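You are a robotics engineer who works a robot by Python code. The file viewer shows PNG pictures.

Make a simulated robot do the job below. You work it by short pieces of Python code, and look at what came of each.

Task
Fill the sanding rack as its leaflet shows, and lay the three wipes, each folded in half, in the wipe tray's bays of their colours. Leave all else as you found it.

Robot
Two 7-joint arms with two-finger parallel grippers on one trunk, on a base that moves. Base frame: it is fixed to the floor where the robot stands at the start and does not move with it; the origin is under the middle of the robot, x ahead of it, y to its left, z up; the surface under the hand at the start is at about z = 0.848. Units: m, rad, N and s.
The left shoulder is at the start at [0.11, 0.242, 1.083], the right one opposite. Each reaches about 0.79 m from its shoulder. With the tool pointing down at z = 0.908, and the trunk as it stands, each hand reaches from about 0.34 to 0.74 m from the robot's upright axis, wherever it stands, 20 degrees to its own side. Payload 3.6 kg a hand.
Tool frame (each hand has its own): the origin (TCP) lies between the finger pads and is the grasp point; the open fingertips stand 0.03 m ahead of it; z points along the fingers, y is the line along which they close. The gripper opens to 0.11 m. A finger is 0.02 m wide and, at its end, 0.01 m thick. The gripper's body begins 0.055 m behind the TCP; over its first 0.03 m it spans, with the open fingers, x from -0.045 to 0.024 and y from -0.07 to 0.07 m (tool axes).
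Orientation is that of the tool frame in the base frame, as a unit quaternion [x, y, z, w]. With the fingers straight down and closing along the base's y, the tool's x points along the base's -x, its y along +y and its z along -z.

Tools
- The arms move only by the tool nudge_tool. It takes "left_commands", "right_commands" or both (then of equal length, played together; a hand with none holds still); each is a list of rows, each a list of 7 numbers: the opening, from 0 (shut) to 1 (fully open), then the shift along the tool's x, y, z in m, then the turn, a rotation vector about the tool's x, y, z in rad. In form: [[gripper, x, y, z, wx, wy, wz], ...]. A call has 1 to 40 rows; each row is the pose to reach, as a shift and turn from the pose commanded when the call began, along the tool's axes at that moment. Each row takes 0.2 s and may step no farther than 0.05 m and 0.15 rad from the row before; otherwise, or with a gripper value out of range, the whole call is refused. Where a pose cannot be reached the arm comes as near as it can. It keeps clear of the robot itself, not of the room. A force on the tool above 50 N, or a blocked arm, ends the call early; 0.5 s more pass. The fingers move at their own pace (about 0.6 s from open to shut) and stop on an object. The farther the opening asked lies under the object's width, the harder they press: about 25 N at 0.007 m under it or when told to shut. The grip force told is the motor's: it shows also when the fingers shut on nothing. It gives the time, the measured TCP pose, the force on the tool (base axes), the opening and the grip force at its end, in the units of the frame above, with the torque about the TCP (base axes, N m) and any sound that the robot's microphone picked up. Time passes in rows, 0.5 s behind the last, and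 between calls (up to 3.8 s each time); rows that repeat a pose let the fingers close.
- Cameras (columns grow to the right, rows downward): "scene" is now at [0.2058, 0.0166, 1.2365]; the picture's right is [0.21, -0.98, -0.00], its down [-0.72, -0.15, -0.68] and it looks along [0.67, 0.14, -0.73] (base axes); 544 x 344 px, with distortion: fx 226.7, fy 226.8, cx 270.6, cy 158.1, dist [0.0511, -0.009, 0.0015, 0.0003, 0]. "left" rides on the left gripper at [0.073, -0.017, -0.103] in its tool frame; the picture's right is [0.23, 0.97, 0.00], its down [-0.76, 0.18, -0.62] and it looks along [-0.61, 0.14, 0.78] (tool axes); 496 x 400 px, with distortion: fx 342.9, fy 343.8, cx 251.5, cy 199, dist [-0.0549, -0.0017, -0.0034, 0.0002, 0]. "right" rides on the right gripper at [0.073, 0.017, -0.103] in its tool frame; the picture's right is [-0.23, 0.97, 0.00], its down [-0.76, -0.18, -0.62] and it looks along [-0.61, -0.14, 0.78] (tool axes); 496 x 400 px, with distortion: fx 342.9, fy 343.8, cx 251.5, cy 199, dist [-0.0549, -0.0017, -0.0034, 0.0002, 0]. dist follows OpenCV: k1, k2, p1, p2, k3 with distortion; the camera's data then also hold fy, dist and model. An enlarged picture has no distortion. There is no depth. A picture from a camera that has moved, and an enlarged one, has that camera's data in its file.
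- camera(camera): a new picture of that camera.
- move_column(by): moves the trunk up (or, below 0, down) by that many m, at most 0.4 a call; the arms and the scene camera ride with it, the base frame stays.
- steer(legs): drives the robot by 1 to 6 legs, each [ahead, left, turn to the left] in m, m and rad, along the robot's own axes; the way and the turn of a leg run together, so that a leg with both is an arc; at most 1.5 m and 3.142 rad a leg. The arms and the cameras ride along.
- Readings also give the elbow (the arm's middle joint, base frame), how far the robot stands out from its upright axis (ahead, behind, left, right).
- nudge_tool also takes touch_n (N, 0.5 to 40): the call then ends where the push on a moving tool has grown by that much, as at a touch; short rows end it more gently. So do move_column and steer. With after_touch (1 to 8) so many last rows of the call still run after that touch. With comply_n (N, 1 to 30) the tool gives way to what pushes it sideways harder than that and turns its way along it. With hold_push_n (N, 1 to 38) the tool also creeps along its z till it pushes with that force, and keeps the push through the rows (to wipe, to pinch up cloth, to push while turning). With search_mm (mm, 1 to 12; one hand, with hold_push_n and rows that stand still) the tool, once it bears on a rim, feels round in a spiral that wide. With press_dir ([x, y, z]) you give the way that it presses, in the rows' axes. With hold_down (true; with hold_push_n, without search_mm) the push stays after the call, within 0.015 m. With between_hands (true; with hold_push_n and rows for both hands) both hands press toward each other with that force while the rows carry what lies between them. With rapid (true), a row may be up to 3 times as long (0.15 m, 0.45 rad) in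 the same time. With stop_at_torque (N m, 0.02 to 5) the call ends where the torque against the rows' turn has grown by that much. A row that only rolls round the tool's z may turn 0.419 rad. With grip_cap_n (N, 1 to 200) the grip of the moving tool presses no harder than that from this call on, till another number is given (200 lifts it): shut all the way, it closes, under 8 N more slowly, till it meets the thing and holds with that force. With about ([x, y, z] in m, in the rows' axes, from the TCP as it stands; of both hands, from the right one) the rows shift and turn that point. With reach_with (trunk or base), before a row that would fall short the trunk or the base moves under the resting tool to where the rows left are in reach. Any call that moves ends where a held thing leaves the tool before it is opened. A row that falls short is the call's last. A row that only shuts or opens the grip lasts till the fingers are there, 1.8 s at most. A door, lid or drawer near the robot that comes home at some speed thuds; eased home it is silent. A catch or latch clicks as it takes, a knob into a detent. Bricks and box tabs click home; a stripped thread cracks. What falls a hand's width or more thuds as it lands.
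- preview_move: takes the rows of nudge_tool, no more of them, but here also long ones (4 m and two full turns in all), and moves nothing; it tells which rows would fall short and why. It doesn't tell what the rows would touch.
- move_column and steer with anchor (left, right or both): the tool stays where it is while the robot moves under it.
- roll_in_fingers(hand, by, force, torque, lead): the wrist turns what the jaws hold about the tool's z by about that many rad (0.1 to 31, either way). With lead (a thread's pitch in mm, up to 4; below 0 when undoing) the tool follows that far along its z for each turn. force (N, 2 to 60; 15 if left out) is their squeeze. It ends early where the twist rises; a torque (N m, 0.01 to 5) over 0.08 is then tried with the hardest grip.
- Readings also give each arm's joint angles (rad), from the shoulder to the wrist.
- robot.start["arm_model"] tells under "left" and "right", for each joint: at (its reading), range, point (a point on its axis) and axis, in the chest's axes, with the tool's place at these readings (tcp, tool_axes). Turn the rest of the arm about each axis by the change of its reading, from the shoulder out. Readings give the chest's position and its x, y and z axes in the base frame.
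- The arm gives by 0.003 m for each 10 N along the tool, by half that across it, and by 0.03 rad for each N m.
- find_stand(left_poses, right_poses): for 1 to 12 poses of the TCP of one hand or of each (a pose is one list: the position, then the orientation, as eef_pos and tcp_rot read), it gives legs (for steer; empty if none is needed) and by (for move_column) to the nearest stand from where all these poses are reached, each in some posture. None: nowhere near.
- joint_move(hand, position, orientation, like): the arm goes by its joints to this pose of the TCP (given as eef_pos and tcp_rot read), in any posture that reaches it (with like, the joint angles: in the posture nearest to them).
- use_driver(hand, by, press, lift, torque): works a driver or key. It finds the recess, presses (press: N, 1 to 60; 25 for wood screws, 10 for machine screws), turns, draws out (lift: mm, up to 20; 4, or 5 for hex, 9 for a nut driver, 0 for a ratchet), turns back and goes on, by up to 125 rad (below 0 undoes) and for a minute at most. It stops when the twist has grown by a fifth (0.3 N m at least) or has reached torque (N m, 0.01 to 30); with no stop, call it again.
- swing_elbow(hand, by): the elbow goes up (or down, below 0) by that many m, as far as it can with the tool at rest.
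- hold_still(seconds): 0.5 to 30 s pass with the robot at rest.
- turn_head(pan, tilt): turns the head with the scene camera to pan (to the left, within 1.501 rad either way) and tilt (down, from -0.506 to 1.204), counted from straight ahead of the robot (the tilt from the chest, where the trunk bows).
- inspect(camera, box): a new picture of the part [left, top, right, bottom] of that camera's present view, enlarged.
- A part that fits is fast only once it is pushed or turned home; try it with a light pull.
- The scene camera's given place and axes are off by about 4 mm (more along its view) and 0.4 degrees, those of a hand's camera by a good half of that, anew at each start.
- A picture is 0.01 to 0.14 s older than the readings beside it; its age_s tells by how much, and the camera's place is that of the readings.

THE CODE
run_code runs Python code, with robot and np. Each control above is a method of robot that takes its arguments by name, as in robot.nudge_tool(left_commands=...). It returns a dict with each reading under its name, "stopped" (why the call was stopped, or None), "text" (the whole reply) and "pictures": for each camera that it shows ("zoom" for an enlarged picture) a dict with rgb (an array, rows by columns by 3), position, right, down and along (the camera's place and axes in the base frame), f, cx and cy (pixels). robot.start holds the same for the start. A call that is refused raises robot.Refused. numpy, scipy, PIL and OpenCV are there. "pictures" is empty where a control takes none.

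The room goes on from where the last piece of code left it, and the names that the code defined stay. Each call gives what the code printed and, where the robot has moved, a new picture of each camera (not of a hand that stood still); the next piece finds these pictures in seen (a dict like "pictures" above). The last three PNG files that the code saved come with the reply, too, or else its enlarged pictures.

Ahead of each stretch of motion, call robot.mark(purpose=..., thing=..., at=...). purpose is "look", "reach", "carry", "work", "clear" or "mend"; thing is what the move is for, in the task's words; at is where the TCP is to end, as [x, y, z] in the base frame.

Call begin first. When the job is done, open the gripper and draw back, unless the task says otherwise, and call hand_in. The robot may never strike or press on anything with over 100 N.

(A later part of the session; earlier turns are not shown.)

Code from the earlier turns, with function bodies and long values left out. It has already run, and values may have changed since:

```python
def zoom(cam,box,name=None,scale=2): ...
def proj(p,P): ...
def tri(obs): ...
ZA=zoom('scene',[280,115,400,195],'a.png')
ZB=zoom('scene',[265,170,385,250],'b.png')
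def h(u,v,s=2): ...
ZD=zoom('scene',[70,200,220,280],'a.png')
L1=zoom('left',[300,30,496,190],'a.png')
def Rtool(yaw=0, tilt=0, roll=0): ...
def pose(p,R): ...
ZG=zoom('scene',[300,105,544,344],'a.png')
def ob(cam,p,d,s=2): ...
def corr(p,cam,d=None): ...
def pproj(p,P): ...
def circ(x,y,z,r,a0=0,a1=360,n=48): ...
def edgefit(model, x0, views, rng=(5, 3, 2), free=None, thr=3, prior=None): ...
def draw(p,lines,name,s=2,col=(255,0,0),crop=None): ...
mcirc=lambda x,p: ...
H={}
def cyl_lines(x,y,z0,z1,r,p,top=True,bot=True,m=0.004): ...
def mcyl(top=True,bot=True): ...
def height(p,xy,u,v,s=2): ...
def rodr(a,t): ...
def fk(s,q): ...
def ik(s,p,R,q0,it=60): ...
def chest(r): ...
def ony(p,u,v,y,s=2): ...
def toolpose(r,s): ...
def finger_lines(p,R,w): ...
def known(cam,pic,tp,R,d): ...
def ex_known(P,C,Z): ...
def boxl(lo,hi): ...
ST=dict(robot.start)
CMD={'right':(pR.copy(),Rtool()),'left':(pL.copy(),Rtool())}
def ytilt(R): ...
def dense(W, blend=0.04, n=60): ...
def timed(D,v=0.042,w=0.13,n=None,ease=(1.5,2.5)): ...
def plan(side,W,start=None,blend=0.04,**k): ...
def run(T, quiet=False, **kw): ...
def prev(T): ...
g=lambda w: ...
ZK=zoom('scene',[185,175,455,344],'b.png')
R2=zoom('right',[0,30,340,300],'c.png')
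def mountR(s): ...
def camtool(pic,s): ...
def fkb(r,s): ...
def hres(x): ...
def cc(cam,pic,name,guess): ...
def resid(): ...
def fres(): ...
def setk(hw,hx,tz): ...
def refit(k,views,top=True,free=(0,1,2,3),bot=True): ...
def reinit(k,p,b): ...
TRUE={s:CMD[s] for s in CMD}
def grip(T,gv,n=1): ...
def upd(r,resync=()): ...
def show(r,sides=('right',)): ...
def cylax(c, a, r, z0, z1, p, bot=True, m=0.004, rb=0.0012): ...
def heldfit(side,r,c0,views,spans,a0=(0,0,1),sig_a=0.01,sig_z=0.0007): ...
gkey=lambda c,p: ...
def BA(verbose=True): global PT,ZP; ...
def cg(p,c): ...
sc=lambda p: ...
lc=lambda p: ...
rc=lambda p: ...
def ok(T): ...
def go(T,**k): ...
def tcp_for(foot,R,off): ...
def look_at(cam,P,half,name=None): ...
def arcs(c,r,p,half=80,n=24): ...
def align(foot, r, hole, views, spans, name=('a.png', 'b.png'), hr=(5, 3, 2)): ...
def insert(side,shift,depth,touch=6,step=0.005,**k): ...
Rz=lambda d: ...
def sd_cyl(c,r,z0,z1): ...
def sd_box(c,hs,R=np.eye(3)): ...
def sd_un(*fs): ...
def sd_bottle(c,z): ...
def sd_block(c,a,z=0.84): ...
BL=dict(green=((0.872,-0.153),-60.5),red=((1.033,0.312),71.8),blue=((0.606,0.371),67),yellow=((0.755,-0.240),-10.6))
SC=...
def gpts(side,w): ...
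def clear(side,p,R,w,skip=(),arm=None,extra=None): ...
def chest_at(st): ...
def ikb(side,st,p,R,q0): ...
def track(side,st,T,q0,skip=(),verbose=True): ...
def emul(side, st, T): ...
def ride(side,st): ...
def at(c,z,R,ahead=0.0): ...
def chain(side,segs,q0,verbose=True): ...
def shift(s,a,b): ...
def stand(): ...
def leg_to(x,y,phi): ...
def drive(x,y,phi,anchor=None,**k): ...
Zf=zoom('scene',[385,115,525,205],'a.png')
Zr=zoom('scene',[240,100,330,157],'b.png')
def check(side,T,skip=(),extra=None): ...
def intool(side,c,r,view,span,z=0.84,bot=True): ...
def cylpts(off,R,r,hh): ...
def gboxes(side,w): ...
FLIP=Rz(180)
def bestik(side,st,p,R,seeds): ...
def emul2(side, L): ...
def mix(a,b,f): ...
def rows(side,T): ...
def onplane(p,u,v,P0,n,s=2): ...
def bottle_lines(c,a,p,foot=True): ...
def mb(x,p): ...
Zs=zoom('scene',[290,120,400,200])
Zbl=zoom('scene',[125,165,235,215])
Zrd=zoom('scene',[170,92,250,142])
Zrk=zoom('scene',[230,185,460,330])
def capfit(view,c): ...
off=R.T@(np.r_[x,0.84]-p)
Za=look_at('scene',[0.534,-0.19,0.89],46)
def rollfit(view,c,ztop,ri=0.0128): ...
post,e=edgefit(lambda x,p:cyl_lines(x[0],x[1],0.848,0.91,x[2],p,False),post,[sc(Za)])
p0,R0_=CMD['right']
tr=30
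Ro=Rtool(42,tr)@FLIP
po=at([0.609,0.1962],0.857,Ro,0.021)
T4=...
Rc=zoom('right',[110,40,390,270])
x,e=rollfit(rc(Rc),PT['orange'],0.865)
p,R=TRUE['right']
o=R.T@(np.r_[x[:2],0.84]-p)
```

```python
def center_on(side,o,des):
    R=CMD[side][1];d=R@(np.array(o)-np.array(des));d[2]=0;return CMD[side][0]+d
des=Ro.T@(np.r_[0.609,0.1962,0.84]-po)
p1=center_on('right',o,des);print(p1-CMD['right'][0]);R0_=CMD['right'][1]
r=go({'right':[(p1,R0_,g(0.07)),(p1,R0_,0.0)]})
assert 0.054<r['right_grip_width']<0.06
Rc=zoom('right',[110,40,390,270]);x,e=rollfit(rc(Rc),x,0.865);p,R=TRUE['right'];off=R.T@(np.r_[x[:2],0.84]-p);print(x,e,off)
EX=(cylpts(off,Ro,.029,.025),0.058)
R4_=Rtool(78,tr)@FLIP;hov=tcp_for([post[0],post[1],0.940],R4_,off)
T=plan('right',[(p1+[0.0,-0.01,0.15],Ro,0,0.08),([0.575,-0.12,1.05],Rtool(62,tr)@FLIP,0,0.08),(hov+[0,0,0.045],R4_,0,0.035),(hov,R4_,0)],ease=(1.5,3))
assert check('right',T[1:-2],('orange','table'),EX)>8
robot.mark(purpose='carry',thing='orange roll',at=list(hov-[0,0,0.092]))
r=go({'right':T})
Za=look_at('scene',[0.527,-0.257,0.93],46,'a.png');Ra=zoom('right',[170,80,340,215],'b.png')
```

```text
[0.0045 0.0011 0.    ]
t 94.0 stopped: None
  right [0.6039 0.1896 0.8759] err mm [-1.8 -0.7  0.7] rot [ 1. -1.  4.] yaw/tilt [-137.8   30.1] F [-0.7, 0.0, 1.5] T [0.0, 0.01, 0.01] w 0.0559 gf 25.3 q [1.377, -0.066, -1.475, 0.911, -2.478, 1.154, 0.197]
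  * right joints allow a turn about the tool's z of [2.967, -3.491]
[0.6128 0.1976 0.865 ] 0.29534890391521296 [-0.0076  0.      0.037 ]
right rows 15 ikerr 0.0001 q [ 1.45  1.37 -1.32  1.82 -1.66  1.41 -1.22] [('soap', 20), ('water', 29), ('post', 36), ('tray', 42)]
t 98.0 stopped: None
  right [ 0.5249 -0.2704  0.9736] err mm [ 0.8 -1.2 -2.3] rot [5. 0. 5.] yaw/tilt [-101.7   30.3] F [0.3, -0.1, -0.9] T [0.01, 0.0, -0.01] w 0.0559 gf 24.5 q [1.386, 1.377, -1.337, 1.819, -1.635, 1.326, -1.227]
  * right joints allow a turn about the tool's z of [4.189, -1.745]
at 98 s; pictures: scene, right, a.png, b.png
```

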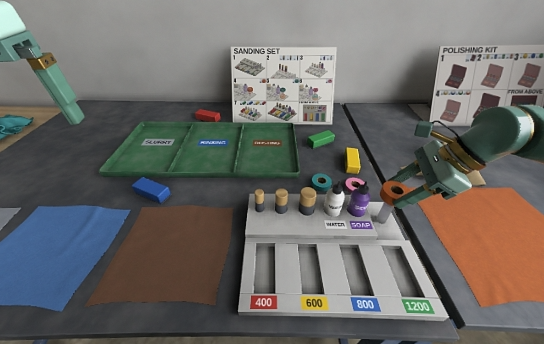

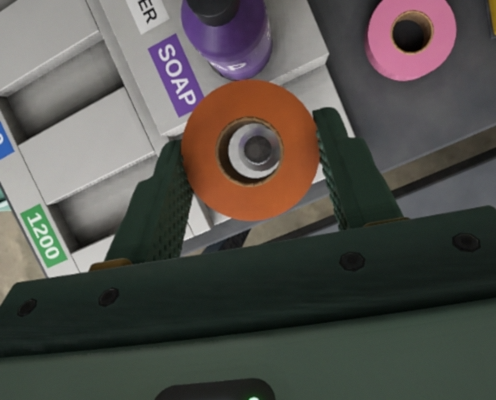

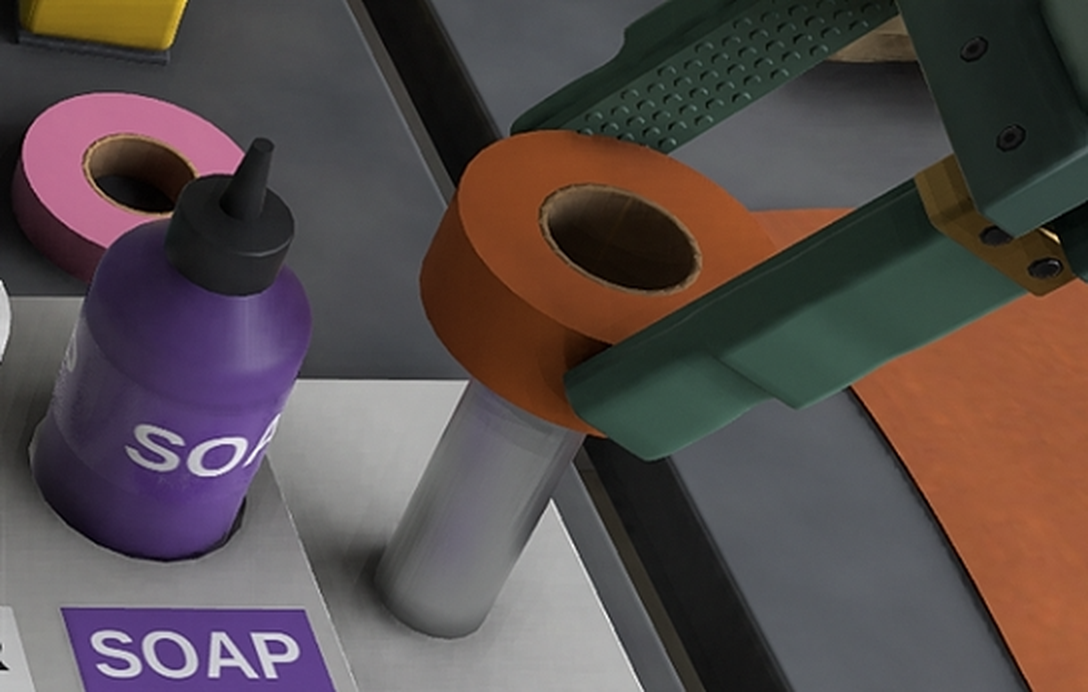

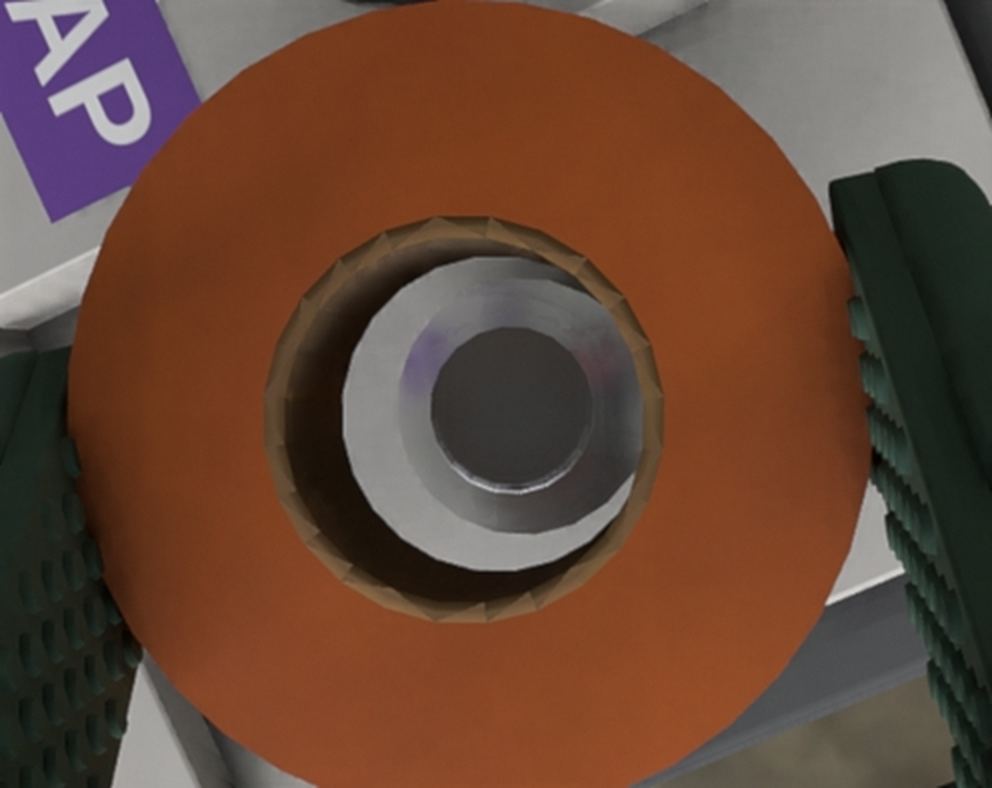

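```python
def post_align(Ra,hh,off):
    q=rc(Ra);p,R=TRUE['right'];F=p+R@off
    xr,e1=rollfit(q,F,F[2]+hh)
    xp,e2=edgefit(lambda x,p:[circ(x[0],x[1],0.935,0.0068)],post[:2],[q],rng=(16,8,4,2))
    print('foot',F,'roll',xr,'post',xp,'shift mm',((xp-xr[:2])*1000).round(1),round(e1,2),round(e2,2))
    draw(q,[circ(*xr,0.0128),circ(xp[0],xp[1],0.935,0.0068)],'a.png');return xp-xr[:2],F
sh,F=post_align(Ra,0.025,off)
assert np.linalg.norm(sh)<0.003
r=insert('right',sh,F[2]-0.848+0.004,touch=7,step=0.008)
print(TRUE['right'][0]+TRUE['right'][1]@off)
```

```text
foot [ 0.5273 -0.2585  0.9377] roll [ 0.5274 -0.2588  0.9627] post [ 0.5283 -0.2584] shift mm [0.9 0.4] 0.8 0.23
t 102.3 stopped: None
  right [ 0.5244 -0.2689  0.8834] err mm [-0.6 -0.1  1.2] rot [ 5. -4.  5.] yaw/tilt [-101.7   30.3] F [-0.4, 0.2, 5.8] T [-0.07, -0.04, -0.03] w 0.0559 gf 25.0 q [1.201, 1.306, -1.388, 1.723, -1.602, 1.082, -1.255]
  * right joints allow a turn about the tool's z of [4.189, -1.745]
[ 0.5269 -0.2571  0.8476]
at 102 s; pictures: scene, right, a.png
```

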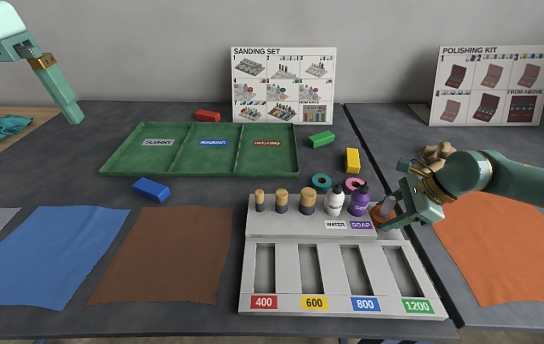

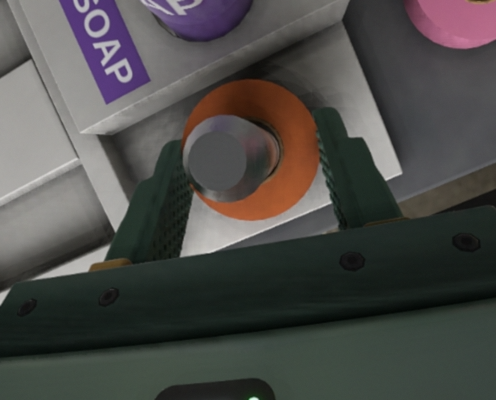

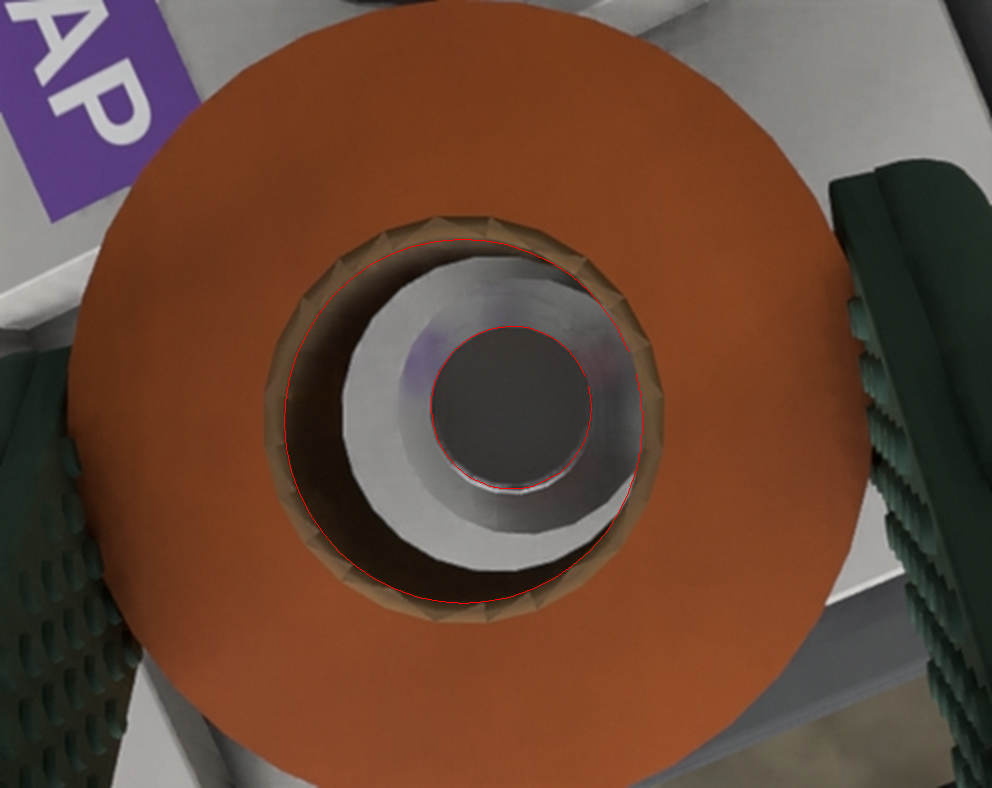

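```python
SC['orange']=sd_cyl(post,.029,.848,.873)
p0,R0_=CMD['right']
Rt=Rtool(68,tr)@FLIP;pt=at([0.6533,-0.1244],0.8548,Rt,0.023)
T4=plan('right',[(p0+[-0.002,-0.01,0.10],R0_,g(.07),0.03),([0.645,-0.24,1.0],Rtool(72,tr)@FLIP,g(.078),0.06),(pt+[0,-0.015,0.06],Rt,g(.078),0.04),(pt,Rt)],start=(p0,R0_,g(.07)),ease=(2,3.5))
assert check('right',T4,('table',))>3;assert ok({'right':T4})
robot.mark(purpose='clear',thing='orange roll',at=list(p0+[-0.002,-0.01,0.10]))
r=go({'right':[(p0,R0_,g(.07))]},quiet=True)
robot.mark(purpose='reach',thing='teal roll',at=list(pt))
r=go({'right':T4})
Rc=zoom('right',[110,40,390,270])
x,e=rollfit(rc(Rc),PT['teal'],0.859);p,R=TRUE['right'];o=R.T@(np.r_[x[:2],0.84]-p);des=Rt.T@(np.r_[0.6533,-0.1244,0.84]-pt);print(x,e,o,des)
draw(rc(Rc),[circ(*x,0.029),circ(*x,0.0128),circ(x[0],x[1],0.84,0.0128)],'a.png')
```

```text
right rows 12 ikerr 0.0001 q [ 1.3   0.76 -1.34  1.26 -1.85  1.15 -0.95] [('soap', -2), ('orange', 5), ('top', 9), ('teal', 10)]
Traceback (most recent call last):
  File "code71", line 6, in <module>
    assert check('right',T4,('table',))>3;assert ok({'right':T4})
           ^^^^^^^^^^^^^^^^^^^^^^^^^^^^^^
AssertionError
at 102 s; pictures: none, as the robot has not moved
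```

```python
for k,c,z,ah in(('teal',[0.6533,-0.1244],0.8548,0.023),('pink',[0.6438,-0.2238],0.8535,0.024)):
  for t_ in(20,30):
    for ps in(45,60,78,90,100):
        R_=Rtool(ps,t_)@FLIP;p_=at(c,z,R_,ah)
        print(k,t_,ps,clear('right',p_,R_,0.076,('table',k,'teal')),ikb('right',stand(),p_,R_,ST['right_joint angles'])[0].round(2))
```

```text
teal 20 45 [('water', -3), ('top', 18), ('soap', 31)] [ 1.4   0.71 -1.47  1.34 -2.14  1.25 -0.32]
teal 20 60 [('water', 9), ('top', 13), ('soap', 17)] [ 1.4   0.7  -1.46  1.25 -2.01  1.27 -0.7 ]
teal 20 78 [('top', 13), ('soap', 13), ('water', 24)] [ 1.41  0.65 -1.45  1.11 -1.89  1.36 -1.17]
teal 20 90 [('top', 15), ('soap', 27), ('water', 28)] [ 1.43  0.6  -1.47  1.   -1.84  1.44 -1.49]
teal 20 100 [('top', 15), ('water', 31), ('soap', 37)] [ 1.45  0.55 -1.49  0.89 -1.81  1.52 -1.75]
teal 30 45 [('water', -11), ('soap', 10), ('top', 13)] [ 1.32  0.81 -1.43  1.46 -2.13  1.02 -0.21]
teal 30 60 [('soap', 2), ('water', 9), ('top', 10)] [ 1.33  0.79 -1.41  1.34 -1.9   1.06 -0.69]
teal 30 78 [('soap', 11), ('top', 11), ('water', 24)] [ 1.34  0.72 -1.38  1.14 -1.72  1.22 -1.25]
teal 30 90 [('top', 15), ('soap', 27), ('water', 30)] [ 1.38  0.64 -1.4   0.97 -1.66  1.37 -1.61]
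teal 30 100 [('top', 16), ('yellow', 34), ('soap', 37)] [ 1.41  0.56 -1.44  0.8  -1.64  1.51 -1.91]
pink 20 45 [('top', 7), ('soap', 10), ('yellow', 16)] [ 1.37  0.94 -1.45  1.4  -2.02  1.21 -0.5 ]
pink 20 60 [('top', 2), ('post', 6), ('yellow', 12)] [ 1.37  0.91 -1.43  1.3  -1.91  1.26 -0.89]
pink 20 78 [('top', 4), ('yellow', 9), ('soap', 25)] [ 1.37  0.85 -1.41  1.15 -1.84  1.39 -1.36]
pink 20 90 [('top', 5), ('yellow', 6), ('soap', 34)] [ 1.4   0.8  -1.44  1.04 -1.8   1.48 -1.67]
pink 20 100 [('yellow', 6), ('top', 8), ('orange', 38)] [ 1.43  0.75 -1.48  0.94 -1.79  1.56 -1.92]
pink 30 45 [('post', -1), ('top', 2), ('soap', 10)] [ 1.28  1.03 -1.41  1.48 -1.93  0.96 -0.45]
pink 30 60 [('top', 0), ('post', 3), ('yellow', 13)] [ 1.28  0.99 -1.38  1.35 -1.74  1.07 -0.94]
pink 30 78 [('top', 4), ('yellow', 9), ('post', 26)] [ 1.32  0.9  -1.38  1.14 -1.62  1.28 -1.48]
pink 30 90 [('yellow', 5), ('top', 7), ('orange', 35)] [ 1.36  0.82 -1.41  0.96 -1.6   1.44 -1.82]
pink 30 100 [('yellow', 4), ('top', 8), ('orange', 38)] [ 1.4   0.73 -1.46  0.79 -1.6   1.59 -2.11]
at 102 s; pictures: none, as the robot has not moved
```

```python
Rt=Rtool(92,tr)@FLIP;pt=at([0.6533,-0.1244],0.8548,Rt,0.023)
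T4=plan('right',[(p0+[-0.002,-0.01,0.10],R0_,g(.07),0.03),([0.65,-0.22,1.0],Rt,g(.076),0.06),(pt+[0,-0.015,0.06],Rt,g(.076),0.04),(pt,Rt)],start=(p0,R0_,g(.07)),ease=(2,3.5))
assert check('right',T4,('table',))>3;assert ok({'right':T4})
robot.mark(purpose='clear',thing='orange roll',at=list(p0+[-0.002,-0.01,0.10]))
r=go({'right':[(p0,R0_,g(.07))]},quiet=True)
robot.mark(purpose='reach',thing='teal roll',at=list(pt))
r=go({'right':T4})
Rc=zoom('right',[110,40,390,270])
x,e=rollfit(rc(Rc),PT['teal'],0.859);p,R=TRUE['right'];o=R.T@(np.r_[x[:2],0.84]-p);des=Rt.T@(np.r_[0.6533,-0.1244,0.84]-pt);print(x,e,o,des)
draw(rc(Rc),[circ(*x,0.029),circ(*x,0.0128),circ(x[0],x[1],0.84,0.0128)],'a.png')
```

```text
right rows 12 ikerr 0.0001 q [ 1.36  0.62 -1.35  0.94 -1.71  1.42 -1.67] [('orange', 5), ('teal', 9), ('top', 15), ('deck', 18)]
t 106.7 stopped: None
  right [ 0.6527 -0.137   0.8762] err mm [-1.  -1.1  1.5] rot [ 1. -1.  6.] yaw/tilt [-87.6  30.1] F [0.3, -0.2, 0.3] T [0.03, -0.03, -0.01] w 0.0763 gf 0.0 q [1.346, 0.634, -1.337, 0.955, -1.723, 1.429, -1.674]
  * right joints allow a turn about the tool's z of [4.712, -1.222]
[ 0.655  -0.1251  0.859 ] 0.2591758849024053 [-0.008   0.0027  0.0372] [-0.0074  0.      0.0358]
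at 107 s; pictures: scene, right, a.png
```

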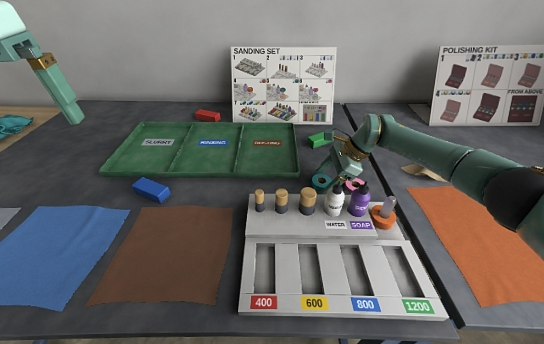

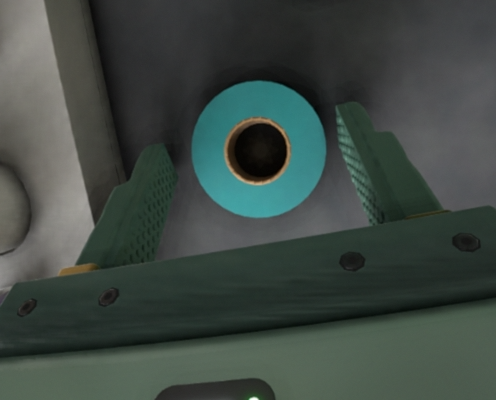

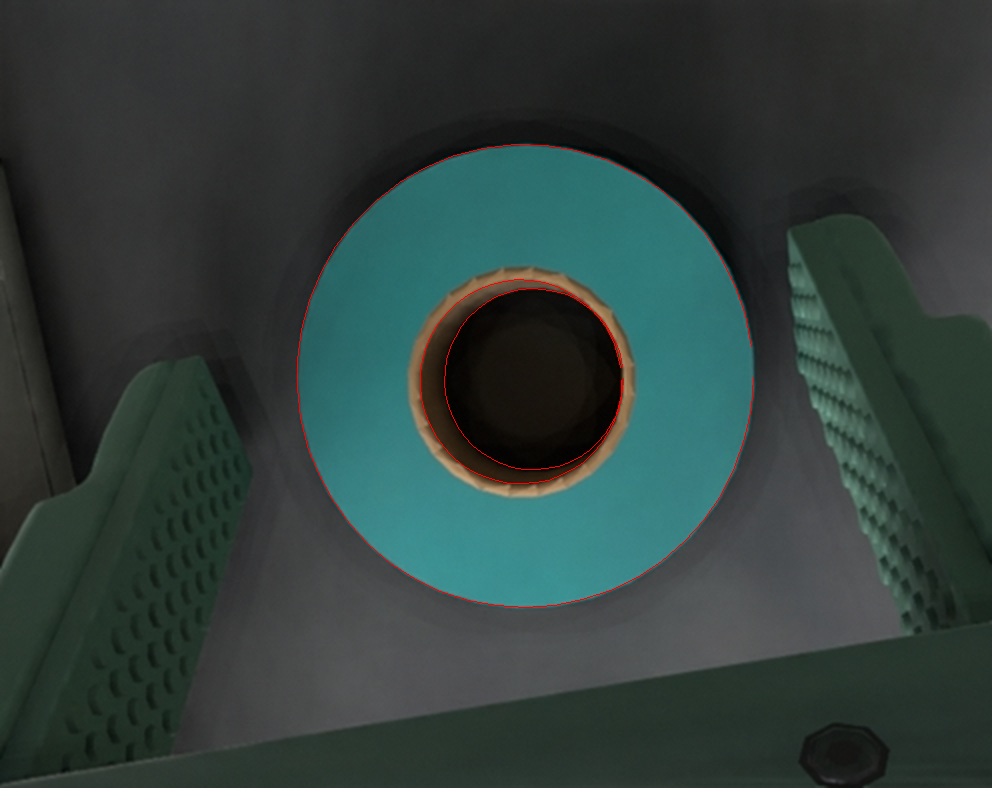

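```python
def roll_carry(name,o,des,x,hh,Rt,wopen,via,zrest,dz=0.0):
    global off,Ra
    p1=center_on('right',o,des)+[0,0,dz];R0_=CMD['right'][1]
    r=go({'right':[(p1,R0_,g(wopen)),(p1,R0_,0.0)]})
    assert 0.054<r['right_grip_width']<0.06
    Rc=zoom('right',[110,40,390,270]);x,e=rollfit(rc(Rc),x,0.84+hh);p,R=TRUE['right'];off=R.T@(np.r_[x[:2],0.84]-p);print(x,e,off)
    EX=(cylpts(off,Rt,.029,hh),0.058)
    R4_=Rt@np.eye(3);R4_=Rz(-8)@Rt;hov=tcp_for([post[0],post[1],0.941],R4_,off)
    T=plan('right',[(p1+[0.0,-0.01,0.10],Rt,0,0.06)]+via+[(hov+[0,0,0.03],R4_,0,0.025),(hov,R4_,0)],ease=(1.5,3))
    assert check('right',T[1:-2],(name,'table'),EX)>6
    robot.mark(purpose='carry',thing=name+' roll',at=list(hov-[0,0,0.941-zrest]))
    r=go({'right':T})
    Ra=zoom('right',[170,80,340,215])
    return post_align(Ra,hh,off)
sh,F=roll_carry('teal',o,des,x,0.019,Rt,0.07,[([0.62,-0.265,1.0],Rz(-4)@Rt,0,0.05)],0.873,-0.0005)
```

```text
t 107.6 stopped: None
  right [ 0.6555 -0.1368  0.8754] err mm [-1.  -1.2  1.2] rot [4. 1. 7.] yaw/tilt [-87.6  30.2] F [-0.4, -0.7, 1.8] T [0.04, 0.01, 0.01] w 0.0571 gf 24.9 q [1.351, 0.62, -1.337, 0.927, -1.719, 1.436, -1.688]
  * right joints allow a turn about the tool's z of [4.712, -1.222]
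[ 0.6548 -0.1247  0.859 ] 0.28809744224736633 [-0.0074 -0.0001  0.0367]
right rows 7 ikerr 0.0001 q [ 1.42  1.33 -1.27  1.75 -1.66  1.5  -1.38] [('soap', 29), ('post', 33), ('top', 37), ('tray', 50)]
t 110.1 stopped: None
  right [ 0.5246 -0.2691  0.9772] err mm [-0.7  0.4  0.8] rot [ 1. -1.  6.] yaw/tilt [-95.6  30.1] F [0.5, 0.6, -0.6] T [-0.04, 0.01, 0.03] w 0.0571 gf 25.2 q [1.354, 1.347, -1.281, 1.772, -1.639, 1.419, -1.377]
  * right joints allow a turn about the tool's z of [4.363, -1.571]
foot [ 0.5257 -0.2571  0.9418] roll [ 0.5258 -0.2572  0.9608] post [ 0.5275 -0.2571] shift mm [1.7 0.2] 0.75 0.68
at 110 s; pictures: scene, right, a.png
```

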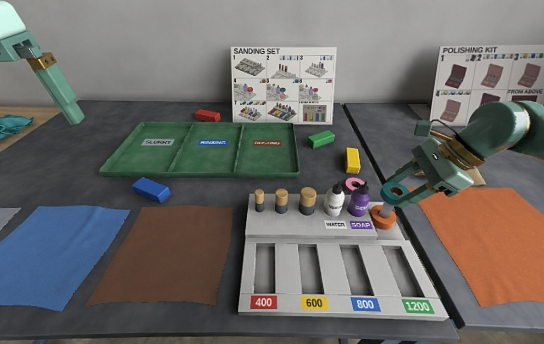

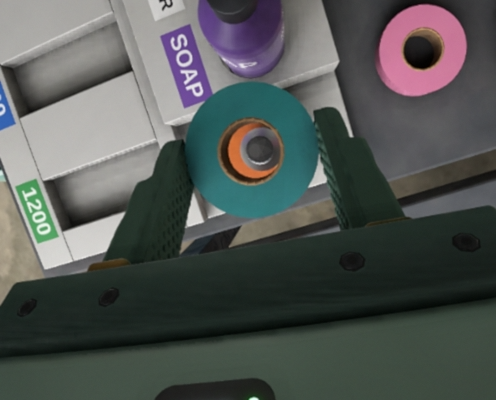

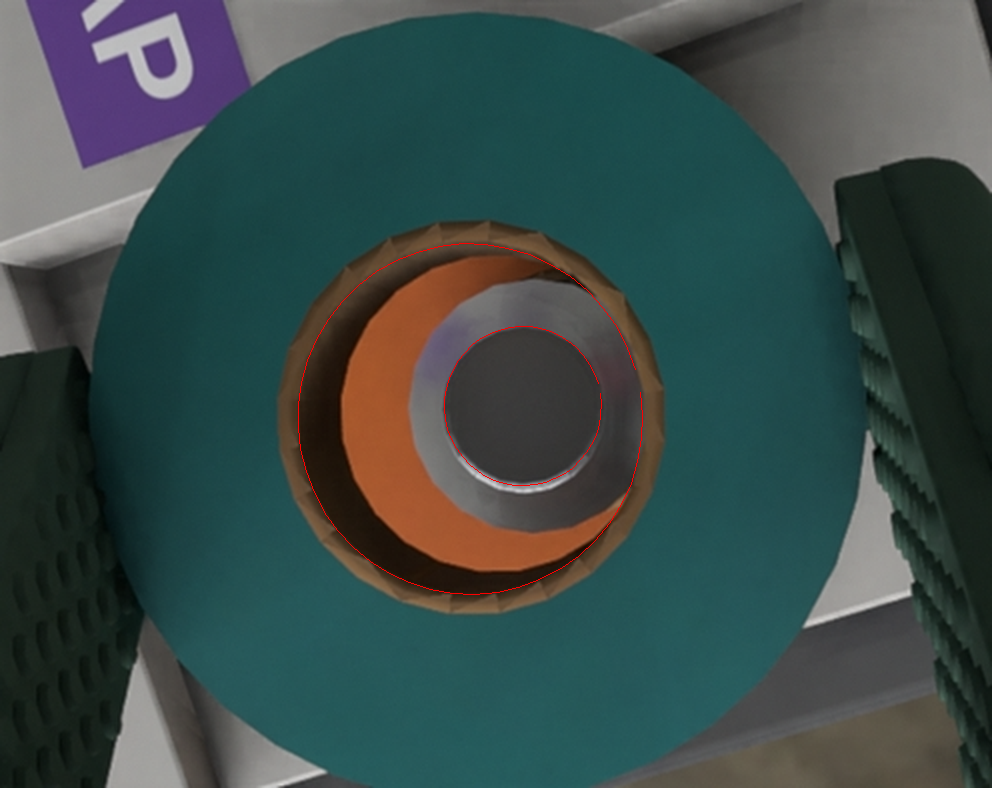

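```python
r=insert('right',sh,F[2]-0.873+0.004,touch=6,step=0.008)
zf=(TRUE['right'][0]+TRUE['right'][1]@off);print(zf)
assert abs(zf[2]-0.873)<0.003
SC['teal']=sd_cyl(post,.029,.873,.892)
p0,R0_=CMD['right']
Rk=Rtool(88,26)@FLIP;pk=at([0.6445,-0.224],0.8533,Rk,0.0238)
T4=plan('right',[(p0+[-0.001,-0.008,0.075],R0_,g(.07),0.025),([0.6455,-0.255,0.985],Rk,g(.071),0.05),(pk+[0,-0.004,0.06],Rk,g(.071),0.03),(pk,Rk)],start=(p0,R0_,g(.07)),ease=(2,4),v=0.038)
assert check('right',T4,('table',))>3;assert ok({'right':T4})
robot.mark(purpose='clear',thing='teal roll',at=list(p0+[-0.001,-0.008,0.075]))
r=go({'right':[(p0,R0_,g(.07))]},quiet=True)
robot.mark(purpose='reach',thing='pink roll',at=list(pk))
r=go({'right':T4})
Rc=zoom('right',[110,40,390,270])
x,e=rollfit(rc(Rc),PT['pink'],0.855);p,R=TRUE['right'];o=R.T@(np.r_[x[:2],0.84]-p);des=Rk.T@(np.r_[0.6445,-0.224,0.84]-pk);print(x,e,o,des)
draw(rc(Rc),[circ(*x,0.029),circ(*x,0.0128),circ(x[0],x[1],0.84,0.0128)],'a.png')
```

```text
t 114.0 stopped: stopped in row 11 (right hand): the force on the tool changed by as much as was asked; the commanded pose now lies on the row's line, as far along as the tool got
  right [ 0.5265 -0.2713  0.9061] err mm [0. 0. 0.] rot [-0.  0. -0.] yaw/tilt [-95.6  30.2] F [-0.8, 0.2, -0.3] T [0.01, -0.01, -0.04] w 0.0571 gf 25.2 q [1.213, 1.297, -1.316, 1.698, -1.613, 1.243, -1.408]
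  * right joints allow a turn about the tool's z of [4.363, -1.571]
  * stopped in row 11 (right hand) the force on the tool changed by as much as was asked; the commanded pose now lies on the row's line, as far along as the tool got
[ 0.5276 -0.2593  0.8707]
right rows 11 ikerr 0.0001 q [ 1.33  0.82 -1.32  1.02 -1.76  1.48 -1.71] [('teal', 5), ('pink', 6), ('top', 8), ('yellow', 8)]
t 117.0 stopped: None
  right [ 0.6453 -0.2335  0.875 ] err mm [1.2 0.9 0.3] rot [-1. -3. -2.] yaw/tilt [-92.1  26. ] F [0.9, 0.0, 0.0] T [0.01, 0.0, 0.03] w 0.0698 gf 0.1 q [1.318, 0.82, -1.307, 1.03, -1.773, 1.473, -1.698]
  * right joints allow a turn about the tool's z of [4.712, -1.222]
[ 0.6459 -0.2249  0.855 ] 0.48980067088519386 [-0.0076  0.0001  0.0352] [-0.0058 -0.      0.0358]
at 117 s; pictures: scene, right, a.png
```

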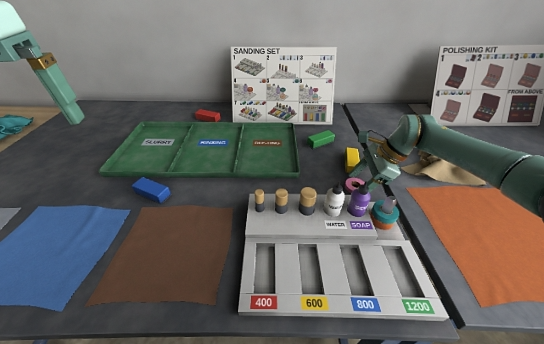

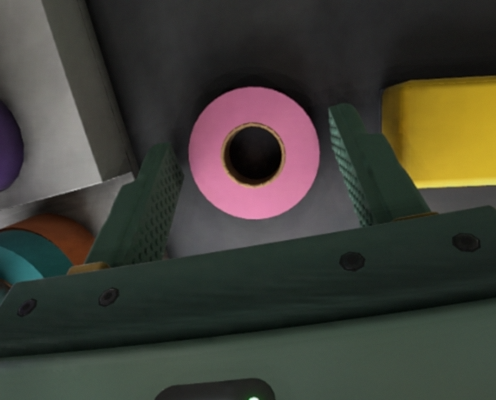

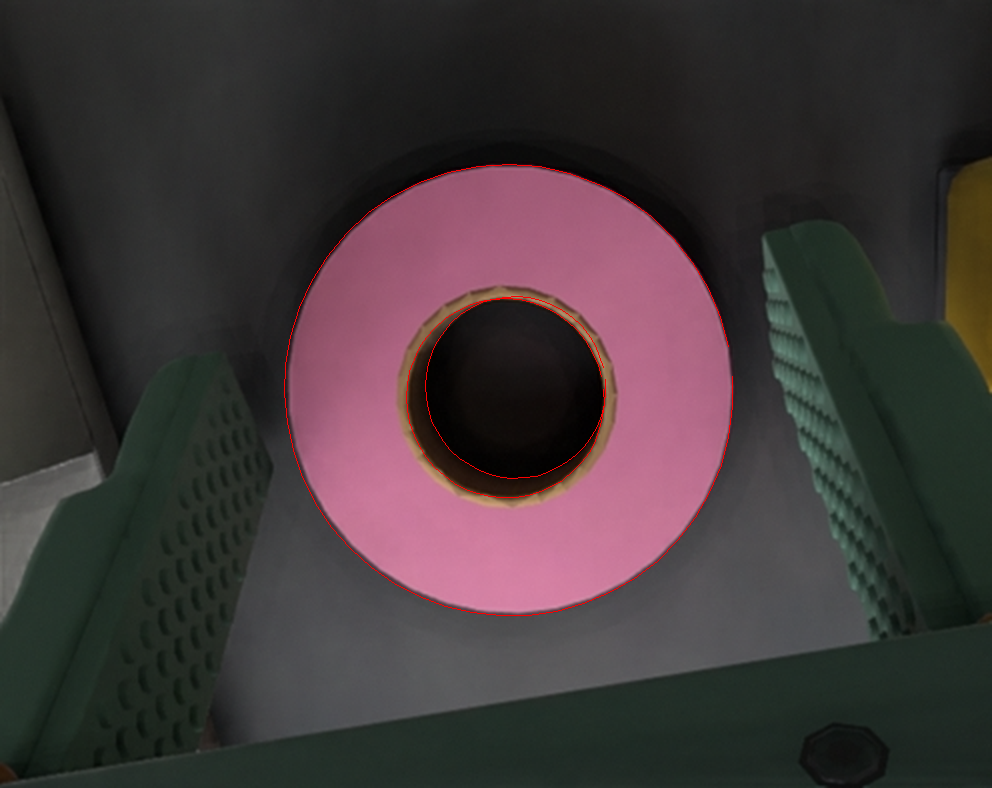

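```python
def roll_carry2(name,x,hh,Rt,via,zrest):
    global off,Ra
    p1,R0_=CMD['right']
    r=go({'right':[(p1,R0_,0.0)]})
    assert 0.054<r['right_grip_width']<0.06
    Rc=zoom('right',[110,40,390,270]);x,e=rollfit(rc(Rc),x,0.84+hh);p,R=TRUE['right'];off=R.T@(np.r_[x[:2],0.84]-p);print(x,e,off)
    EX=(cylpts(off,Rt,.029,hh),0.058)
    R4_=Rz(-4)@Rt;hov=tcp_for([post[0]+0.0005,post[1],0.941],R4_,off)
    T=plan('right',[(p1+[0.0,-0.006,0.125],Rt,0,0.045)]+via+[(hov+[0,0,0.025],R4_,0,0.02),(hov,R4_,0)],ease=(1.5,3))
    assert check('right',T[1:-2],(name,'table'),EX)>5
    robot.mark(purpose='carry',thing=name+' roll',at=list(hov-[0,0,0.941-zrest]))
    r=go({'right':T})
    Ra=zoom('right',[170,80,340,215])
    return post_align(Ra,hh,off)
sh,F=roll_carry2('pink',x,0.015,Rk,[],0.892)
assert np.linalg.norm(sh)<0.004
r=insert('right',sh,F[2]-0.892+0.005,touch=6,step=0.008)
zf=(TRUE['right'][0]+TRUE['right'][1]@off);print(zf)
```

```text
t 118.0 stopped: None
  right [ 0.6448 -0.2339  0.8754] err mm [0.6 0.6 0.7] rot [-1. -2. -2.] yaw/tilt [-92.1  25.9] F [-0.1, -0.4, -0.1] T [0.0, 0.0, -0.01] w 0.0563 gf 24.7 q [1.319, 0.824, -1.307, 1.033, -1.773, 1.473, -1.698]
  * left_mean force [0.18, -0.02, 0.19]
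  * right_mean force [-0.35, 0.06, 0.01]
  * right joints allow a turn about the tool's z of [4.712, -1.222]
[ 0.6451 -0.2253  0.855 ] 0.37511841155176057 [-0.0078 -0.0001  0.0356]
right rows 6 ikerr 0.0 q [ 1.42  1.3  -1.25  1.76 -1.76  1.56 -1.34] [('top', 26), ('soap', 27), ('yellow', 29), ('post', 30)]
t 120.3 stopped: None
  right [ 0.5279 -0.2637  0.9775] err mm [1.7 2.4 1.1] rot [ 0. -0. -2.] yaw/tilt [-96.1  26. ] F [0.3, -0.9, -0.2] T [0.0, 0.0, -0.04] w 0.0563 gf 24.9 q [1.36, 1.309, -1.258, 1.787, -1.754, 1.489, -1.311]
  * right joints allow a turn about the tool's z of [4.189, -1.571]
foot [ 0.5288 -0.2552  0.9421] roll [ 0.5289 -0.2552  0.9571] post [ 0.5286 -0.2572] shift mm [-0.3 -2. ] 0.54 0.63
t 123.4 stopped: stopped in row 8 (right hand): the force on the tool changed by as much as was asked; the commanded pose now lies on the row's line, as far along as the tool got
  right [ 0.526  -0.2654  0.9266] err mm [0. 0. 0.] rot [-0.  0. -0.] yaw/tilt [-96.1  26. ] F [0.7, -0.1, -0.8] T [-0.03, 0.0, 0.03] w 0.0563 gf 24.7 q [1.251, 1.29, -1.285, 1.751, -1.74, 1.349, -1.318]
  * right joints allow a turn about the tool's z of [4.363, -1.571]
  * stopped in row 8 (right hand) the force on the tool changed by as much as was asked; the commanded pose now lies on the row's line, as far along as the tool got
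[ 0.5268 -0.2568  0.8913]
at 123 s; pictures: scene, right, a.png
```

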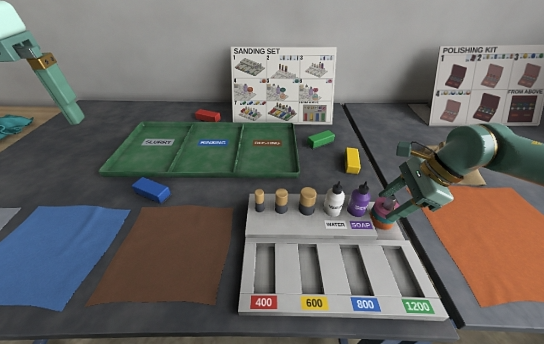

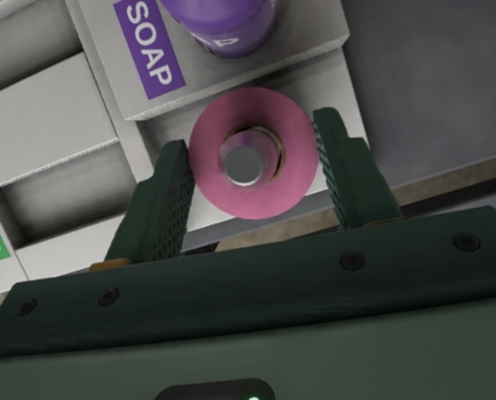

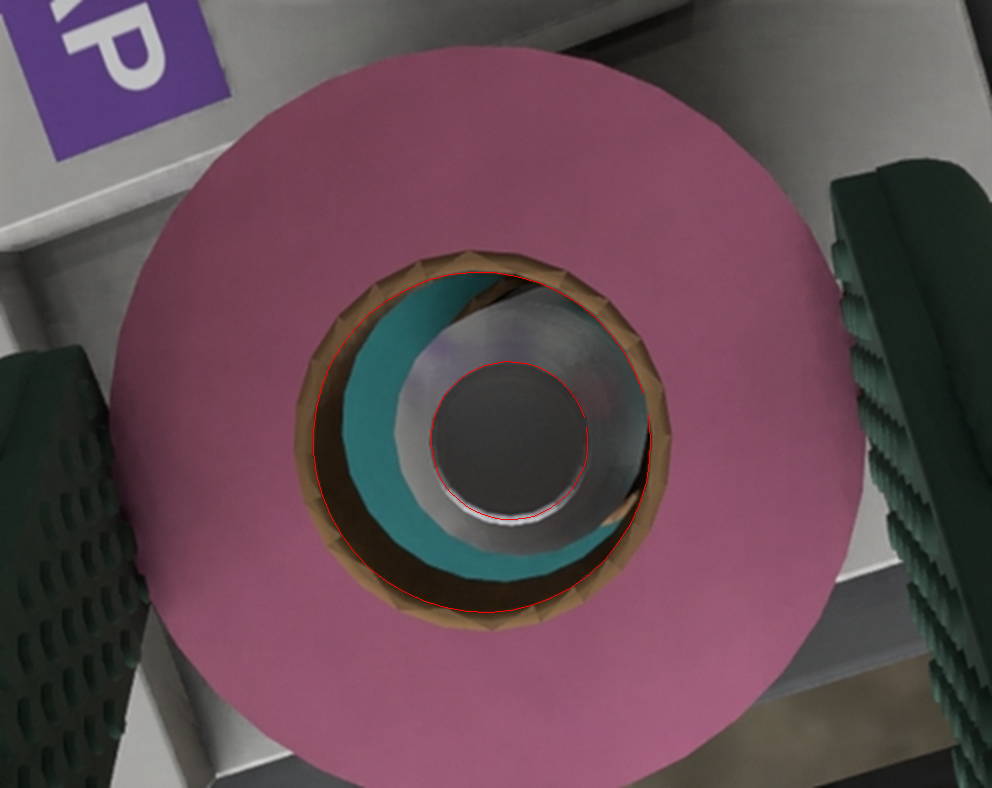

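```python
SC['pink']=sd_cyl(post,.029,.892,.907)
def seg(a,b,n=12,m=0.12): return a+(b-a)*np.linspace(m,1-m,n)[:,None]
def block_lines(x,p,dim=None,z0=0.84,sheet=True):
    cx,cy,a=x[:3];L_,W_,H_=dim if dim is not None else x[3:6];R=Rz(a*1000);c=np.array([cx,cy,z0])
    cam=R.T@(p['position']-c);out=[];rr=0.0008
    for ax,hs,ho in((0,L_/2,W_/2),(1,W_/2,L_/2)):
        for s in(-1,1):
            n=np.zeros(3);n[ax]=s;t=np.zeros(3);t[1-ax]=1
            if s*cam[ax]>hs:   # face seen: its lower edge above the sheet
                out.append(seg(n*(hs-rr)-t*ho+[0,0,0.0028],n*(hs-rr)+t*ho+[0,0,0.0028]))
            else: out.append(seg(n*(hs-rr)-t*ho+[0,0,H_-rr],n*(hs-rr)+t*ho+[0,0,H_-rr]))
    for sx in(-1,1):
        for sy in(-1,1):
            if (sx*cam[0]>L_/2)!=(sy*cam[1]>W_/2):
                q=np.array([sx*(L_/2-rr),sy*(W_/2-rr),0]);out.append(seg(q+[0,0,0.004],q+[0,0,H_-0.002],6))
    return [l@R.T+c for l in out]
def blockfit(k,views,dim=None,x0=None,z0=0.84):
    x0=np.array([*BL[k][0],BL[k][1]/1000]) if x0 is None else np.array(x0)
    x=np.r_[x0,(0.1,0.04,0.03)] if dim is None else x0
    ref=x.copy()
    def m(x,p):
        L=block_lines(x,p,dim,z0);L0=block_lines(ref,p,dim,z0)
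        return L if [len(l) for l in L]==[len(l) for l in L0] else L0
    x,e=edgefit(m,x,views,rng=(12,8,4,2),thr=6);return x,e
for k,vs in dict(yellow=[sc(ZB),sc(Zs),rc(R2)],green=[sc(Zs),sc(Zf),sc(ZA)],blue=[sc(ZD),sc(Zbl),lc(L1)],red=[sc(Zr),sc(Zrd)]).items():
    x,e=blockfit(k,vs);print(k,x[:2],round(x[2]*1000,1),x[3:],round(e,2))
    if k=='green': draw(vs[0],block_lines(x,vs[0]),'a.png')
    if k=='blue': draw(vs[0],block_lines(x,vs[0]),'b.png')
def rect(x,z): 
    R=Rz(x[2]*1000);c=np.array([x[0],x[1],z]);P=[np.array([sx*x[3]/2,sy*x[4]/2,0])@R.T+c for sx,sy in((1,1),(-1,1),(-1,-1),(1,-1))]
    return [seg(P[i],P[(i+1)%4]) for i in range(4)]
SL={}
for i in(1,2,3,4):
    c=np.mean([PT[f'low_s{i}{s}'] for s in('FL','FR','NL','NR')],0)
    x,e=edgefit(lambda x,p:rect(x,ZP['low']),[c[0],c[1],0.0011,0.102,0.0435],[sc(ZK),sc(Zrk),sc(ZG)],rng=(3,2,1.5));SL[i]=x;print(i,c,x,round(x[2]*1000,2),e)
draw(sc(ZK),sum([rect(x,ZP['low']) for x in SL.values()],[]),'c.png')
```

```text
yellow [ 0.752 -0.238] -9.9 [0.0978 0.04   0.033 ] 0.27
green [ 0.8707 -0.1507] -60.1 [0.1042 0.0384 0.0319] 0.23
blue [0.6043 0.3697] 66.9 [0.0984 0.04   0.0322] 0.28
red [1.0298 0.3109] 71.3 [0.0988 0.0388 0.0318] 0.04
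1 [0.3924 0.0343 0.8625] [0.3924 0.0343 0.0013 0.103  0.0429] 1.28 0.21091258682103176
2 [ 0.3943 -0.0605  0.8625] [ 0.3943 -0.0603  0.0013  0.1029  0.0433] 1.31 0.2296833404542537
3 [ 0.3961 -0.1549  0.8625] [ 0.396  -0.155   0.0013  0.1027  0.0436] 1.27 0.2353418567488867
4 [ 0.3979 -0.2494  0.8625] [ 0.3979 -0.2495  0.0012  0.1027  0.0434] 1.16 0.22626252562579854
at 123 s; pictures: a.png, b.png, c.png
```

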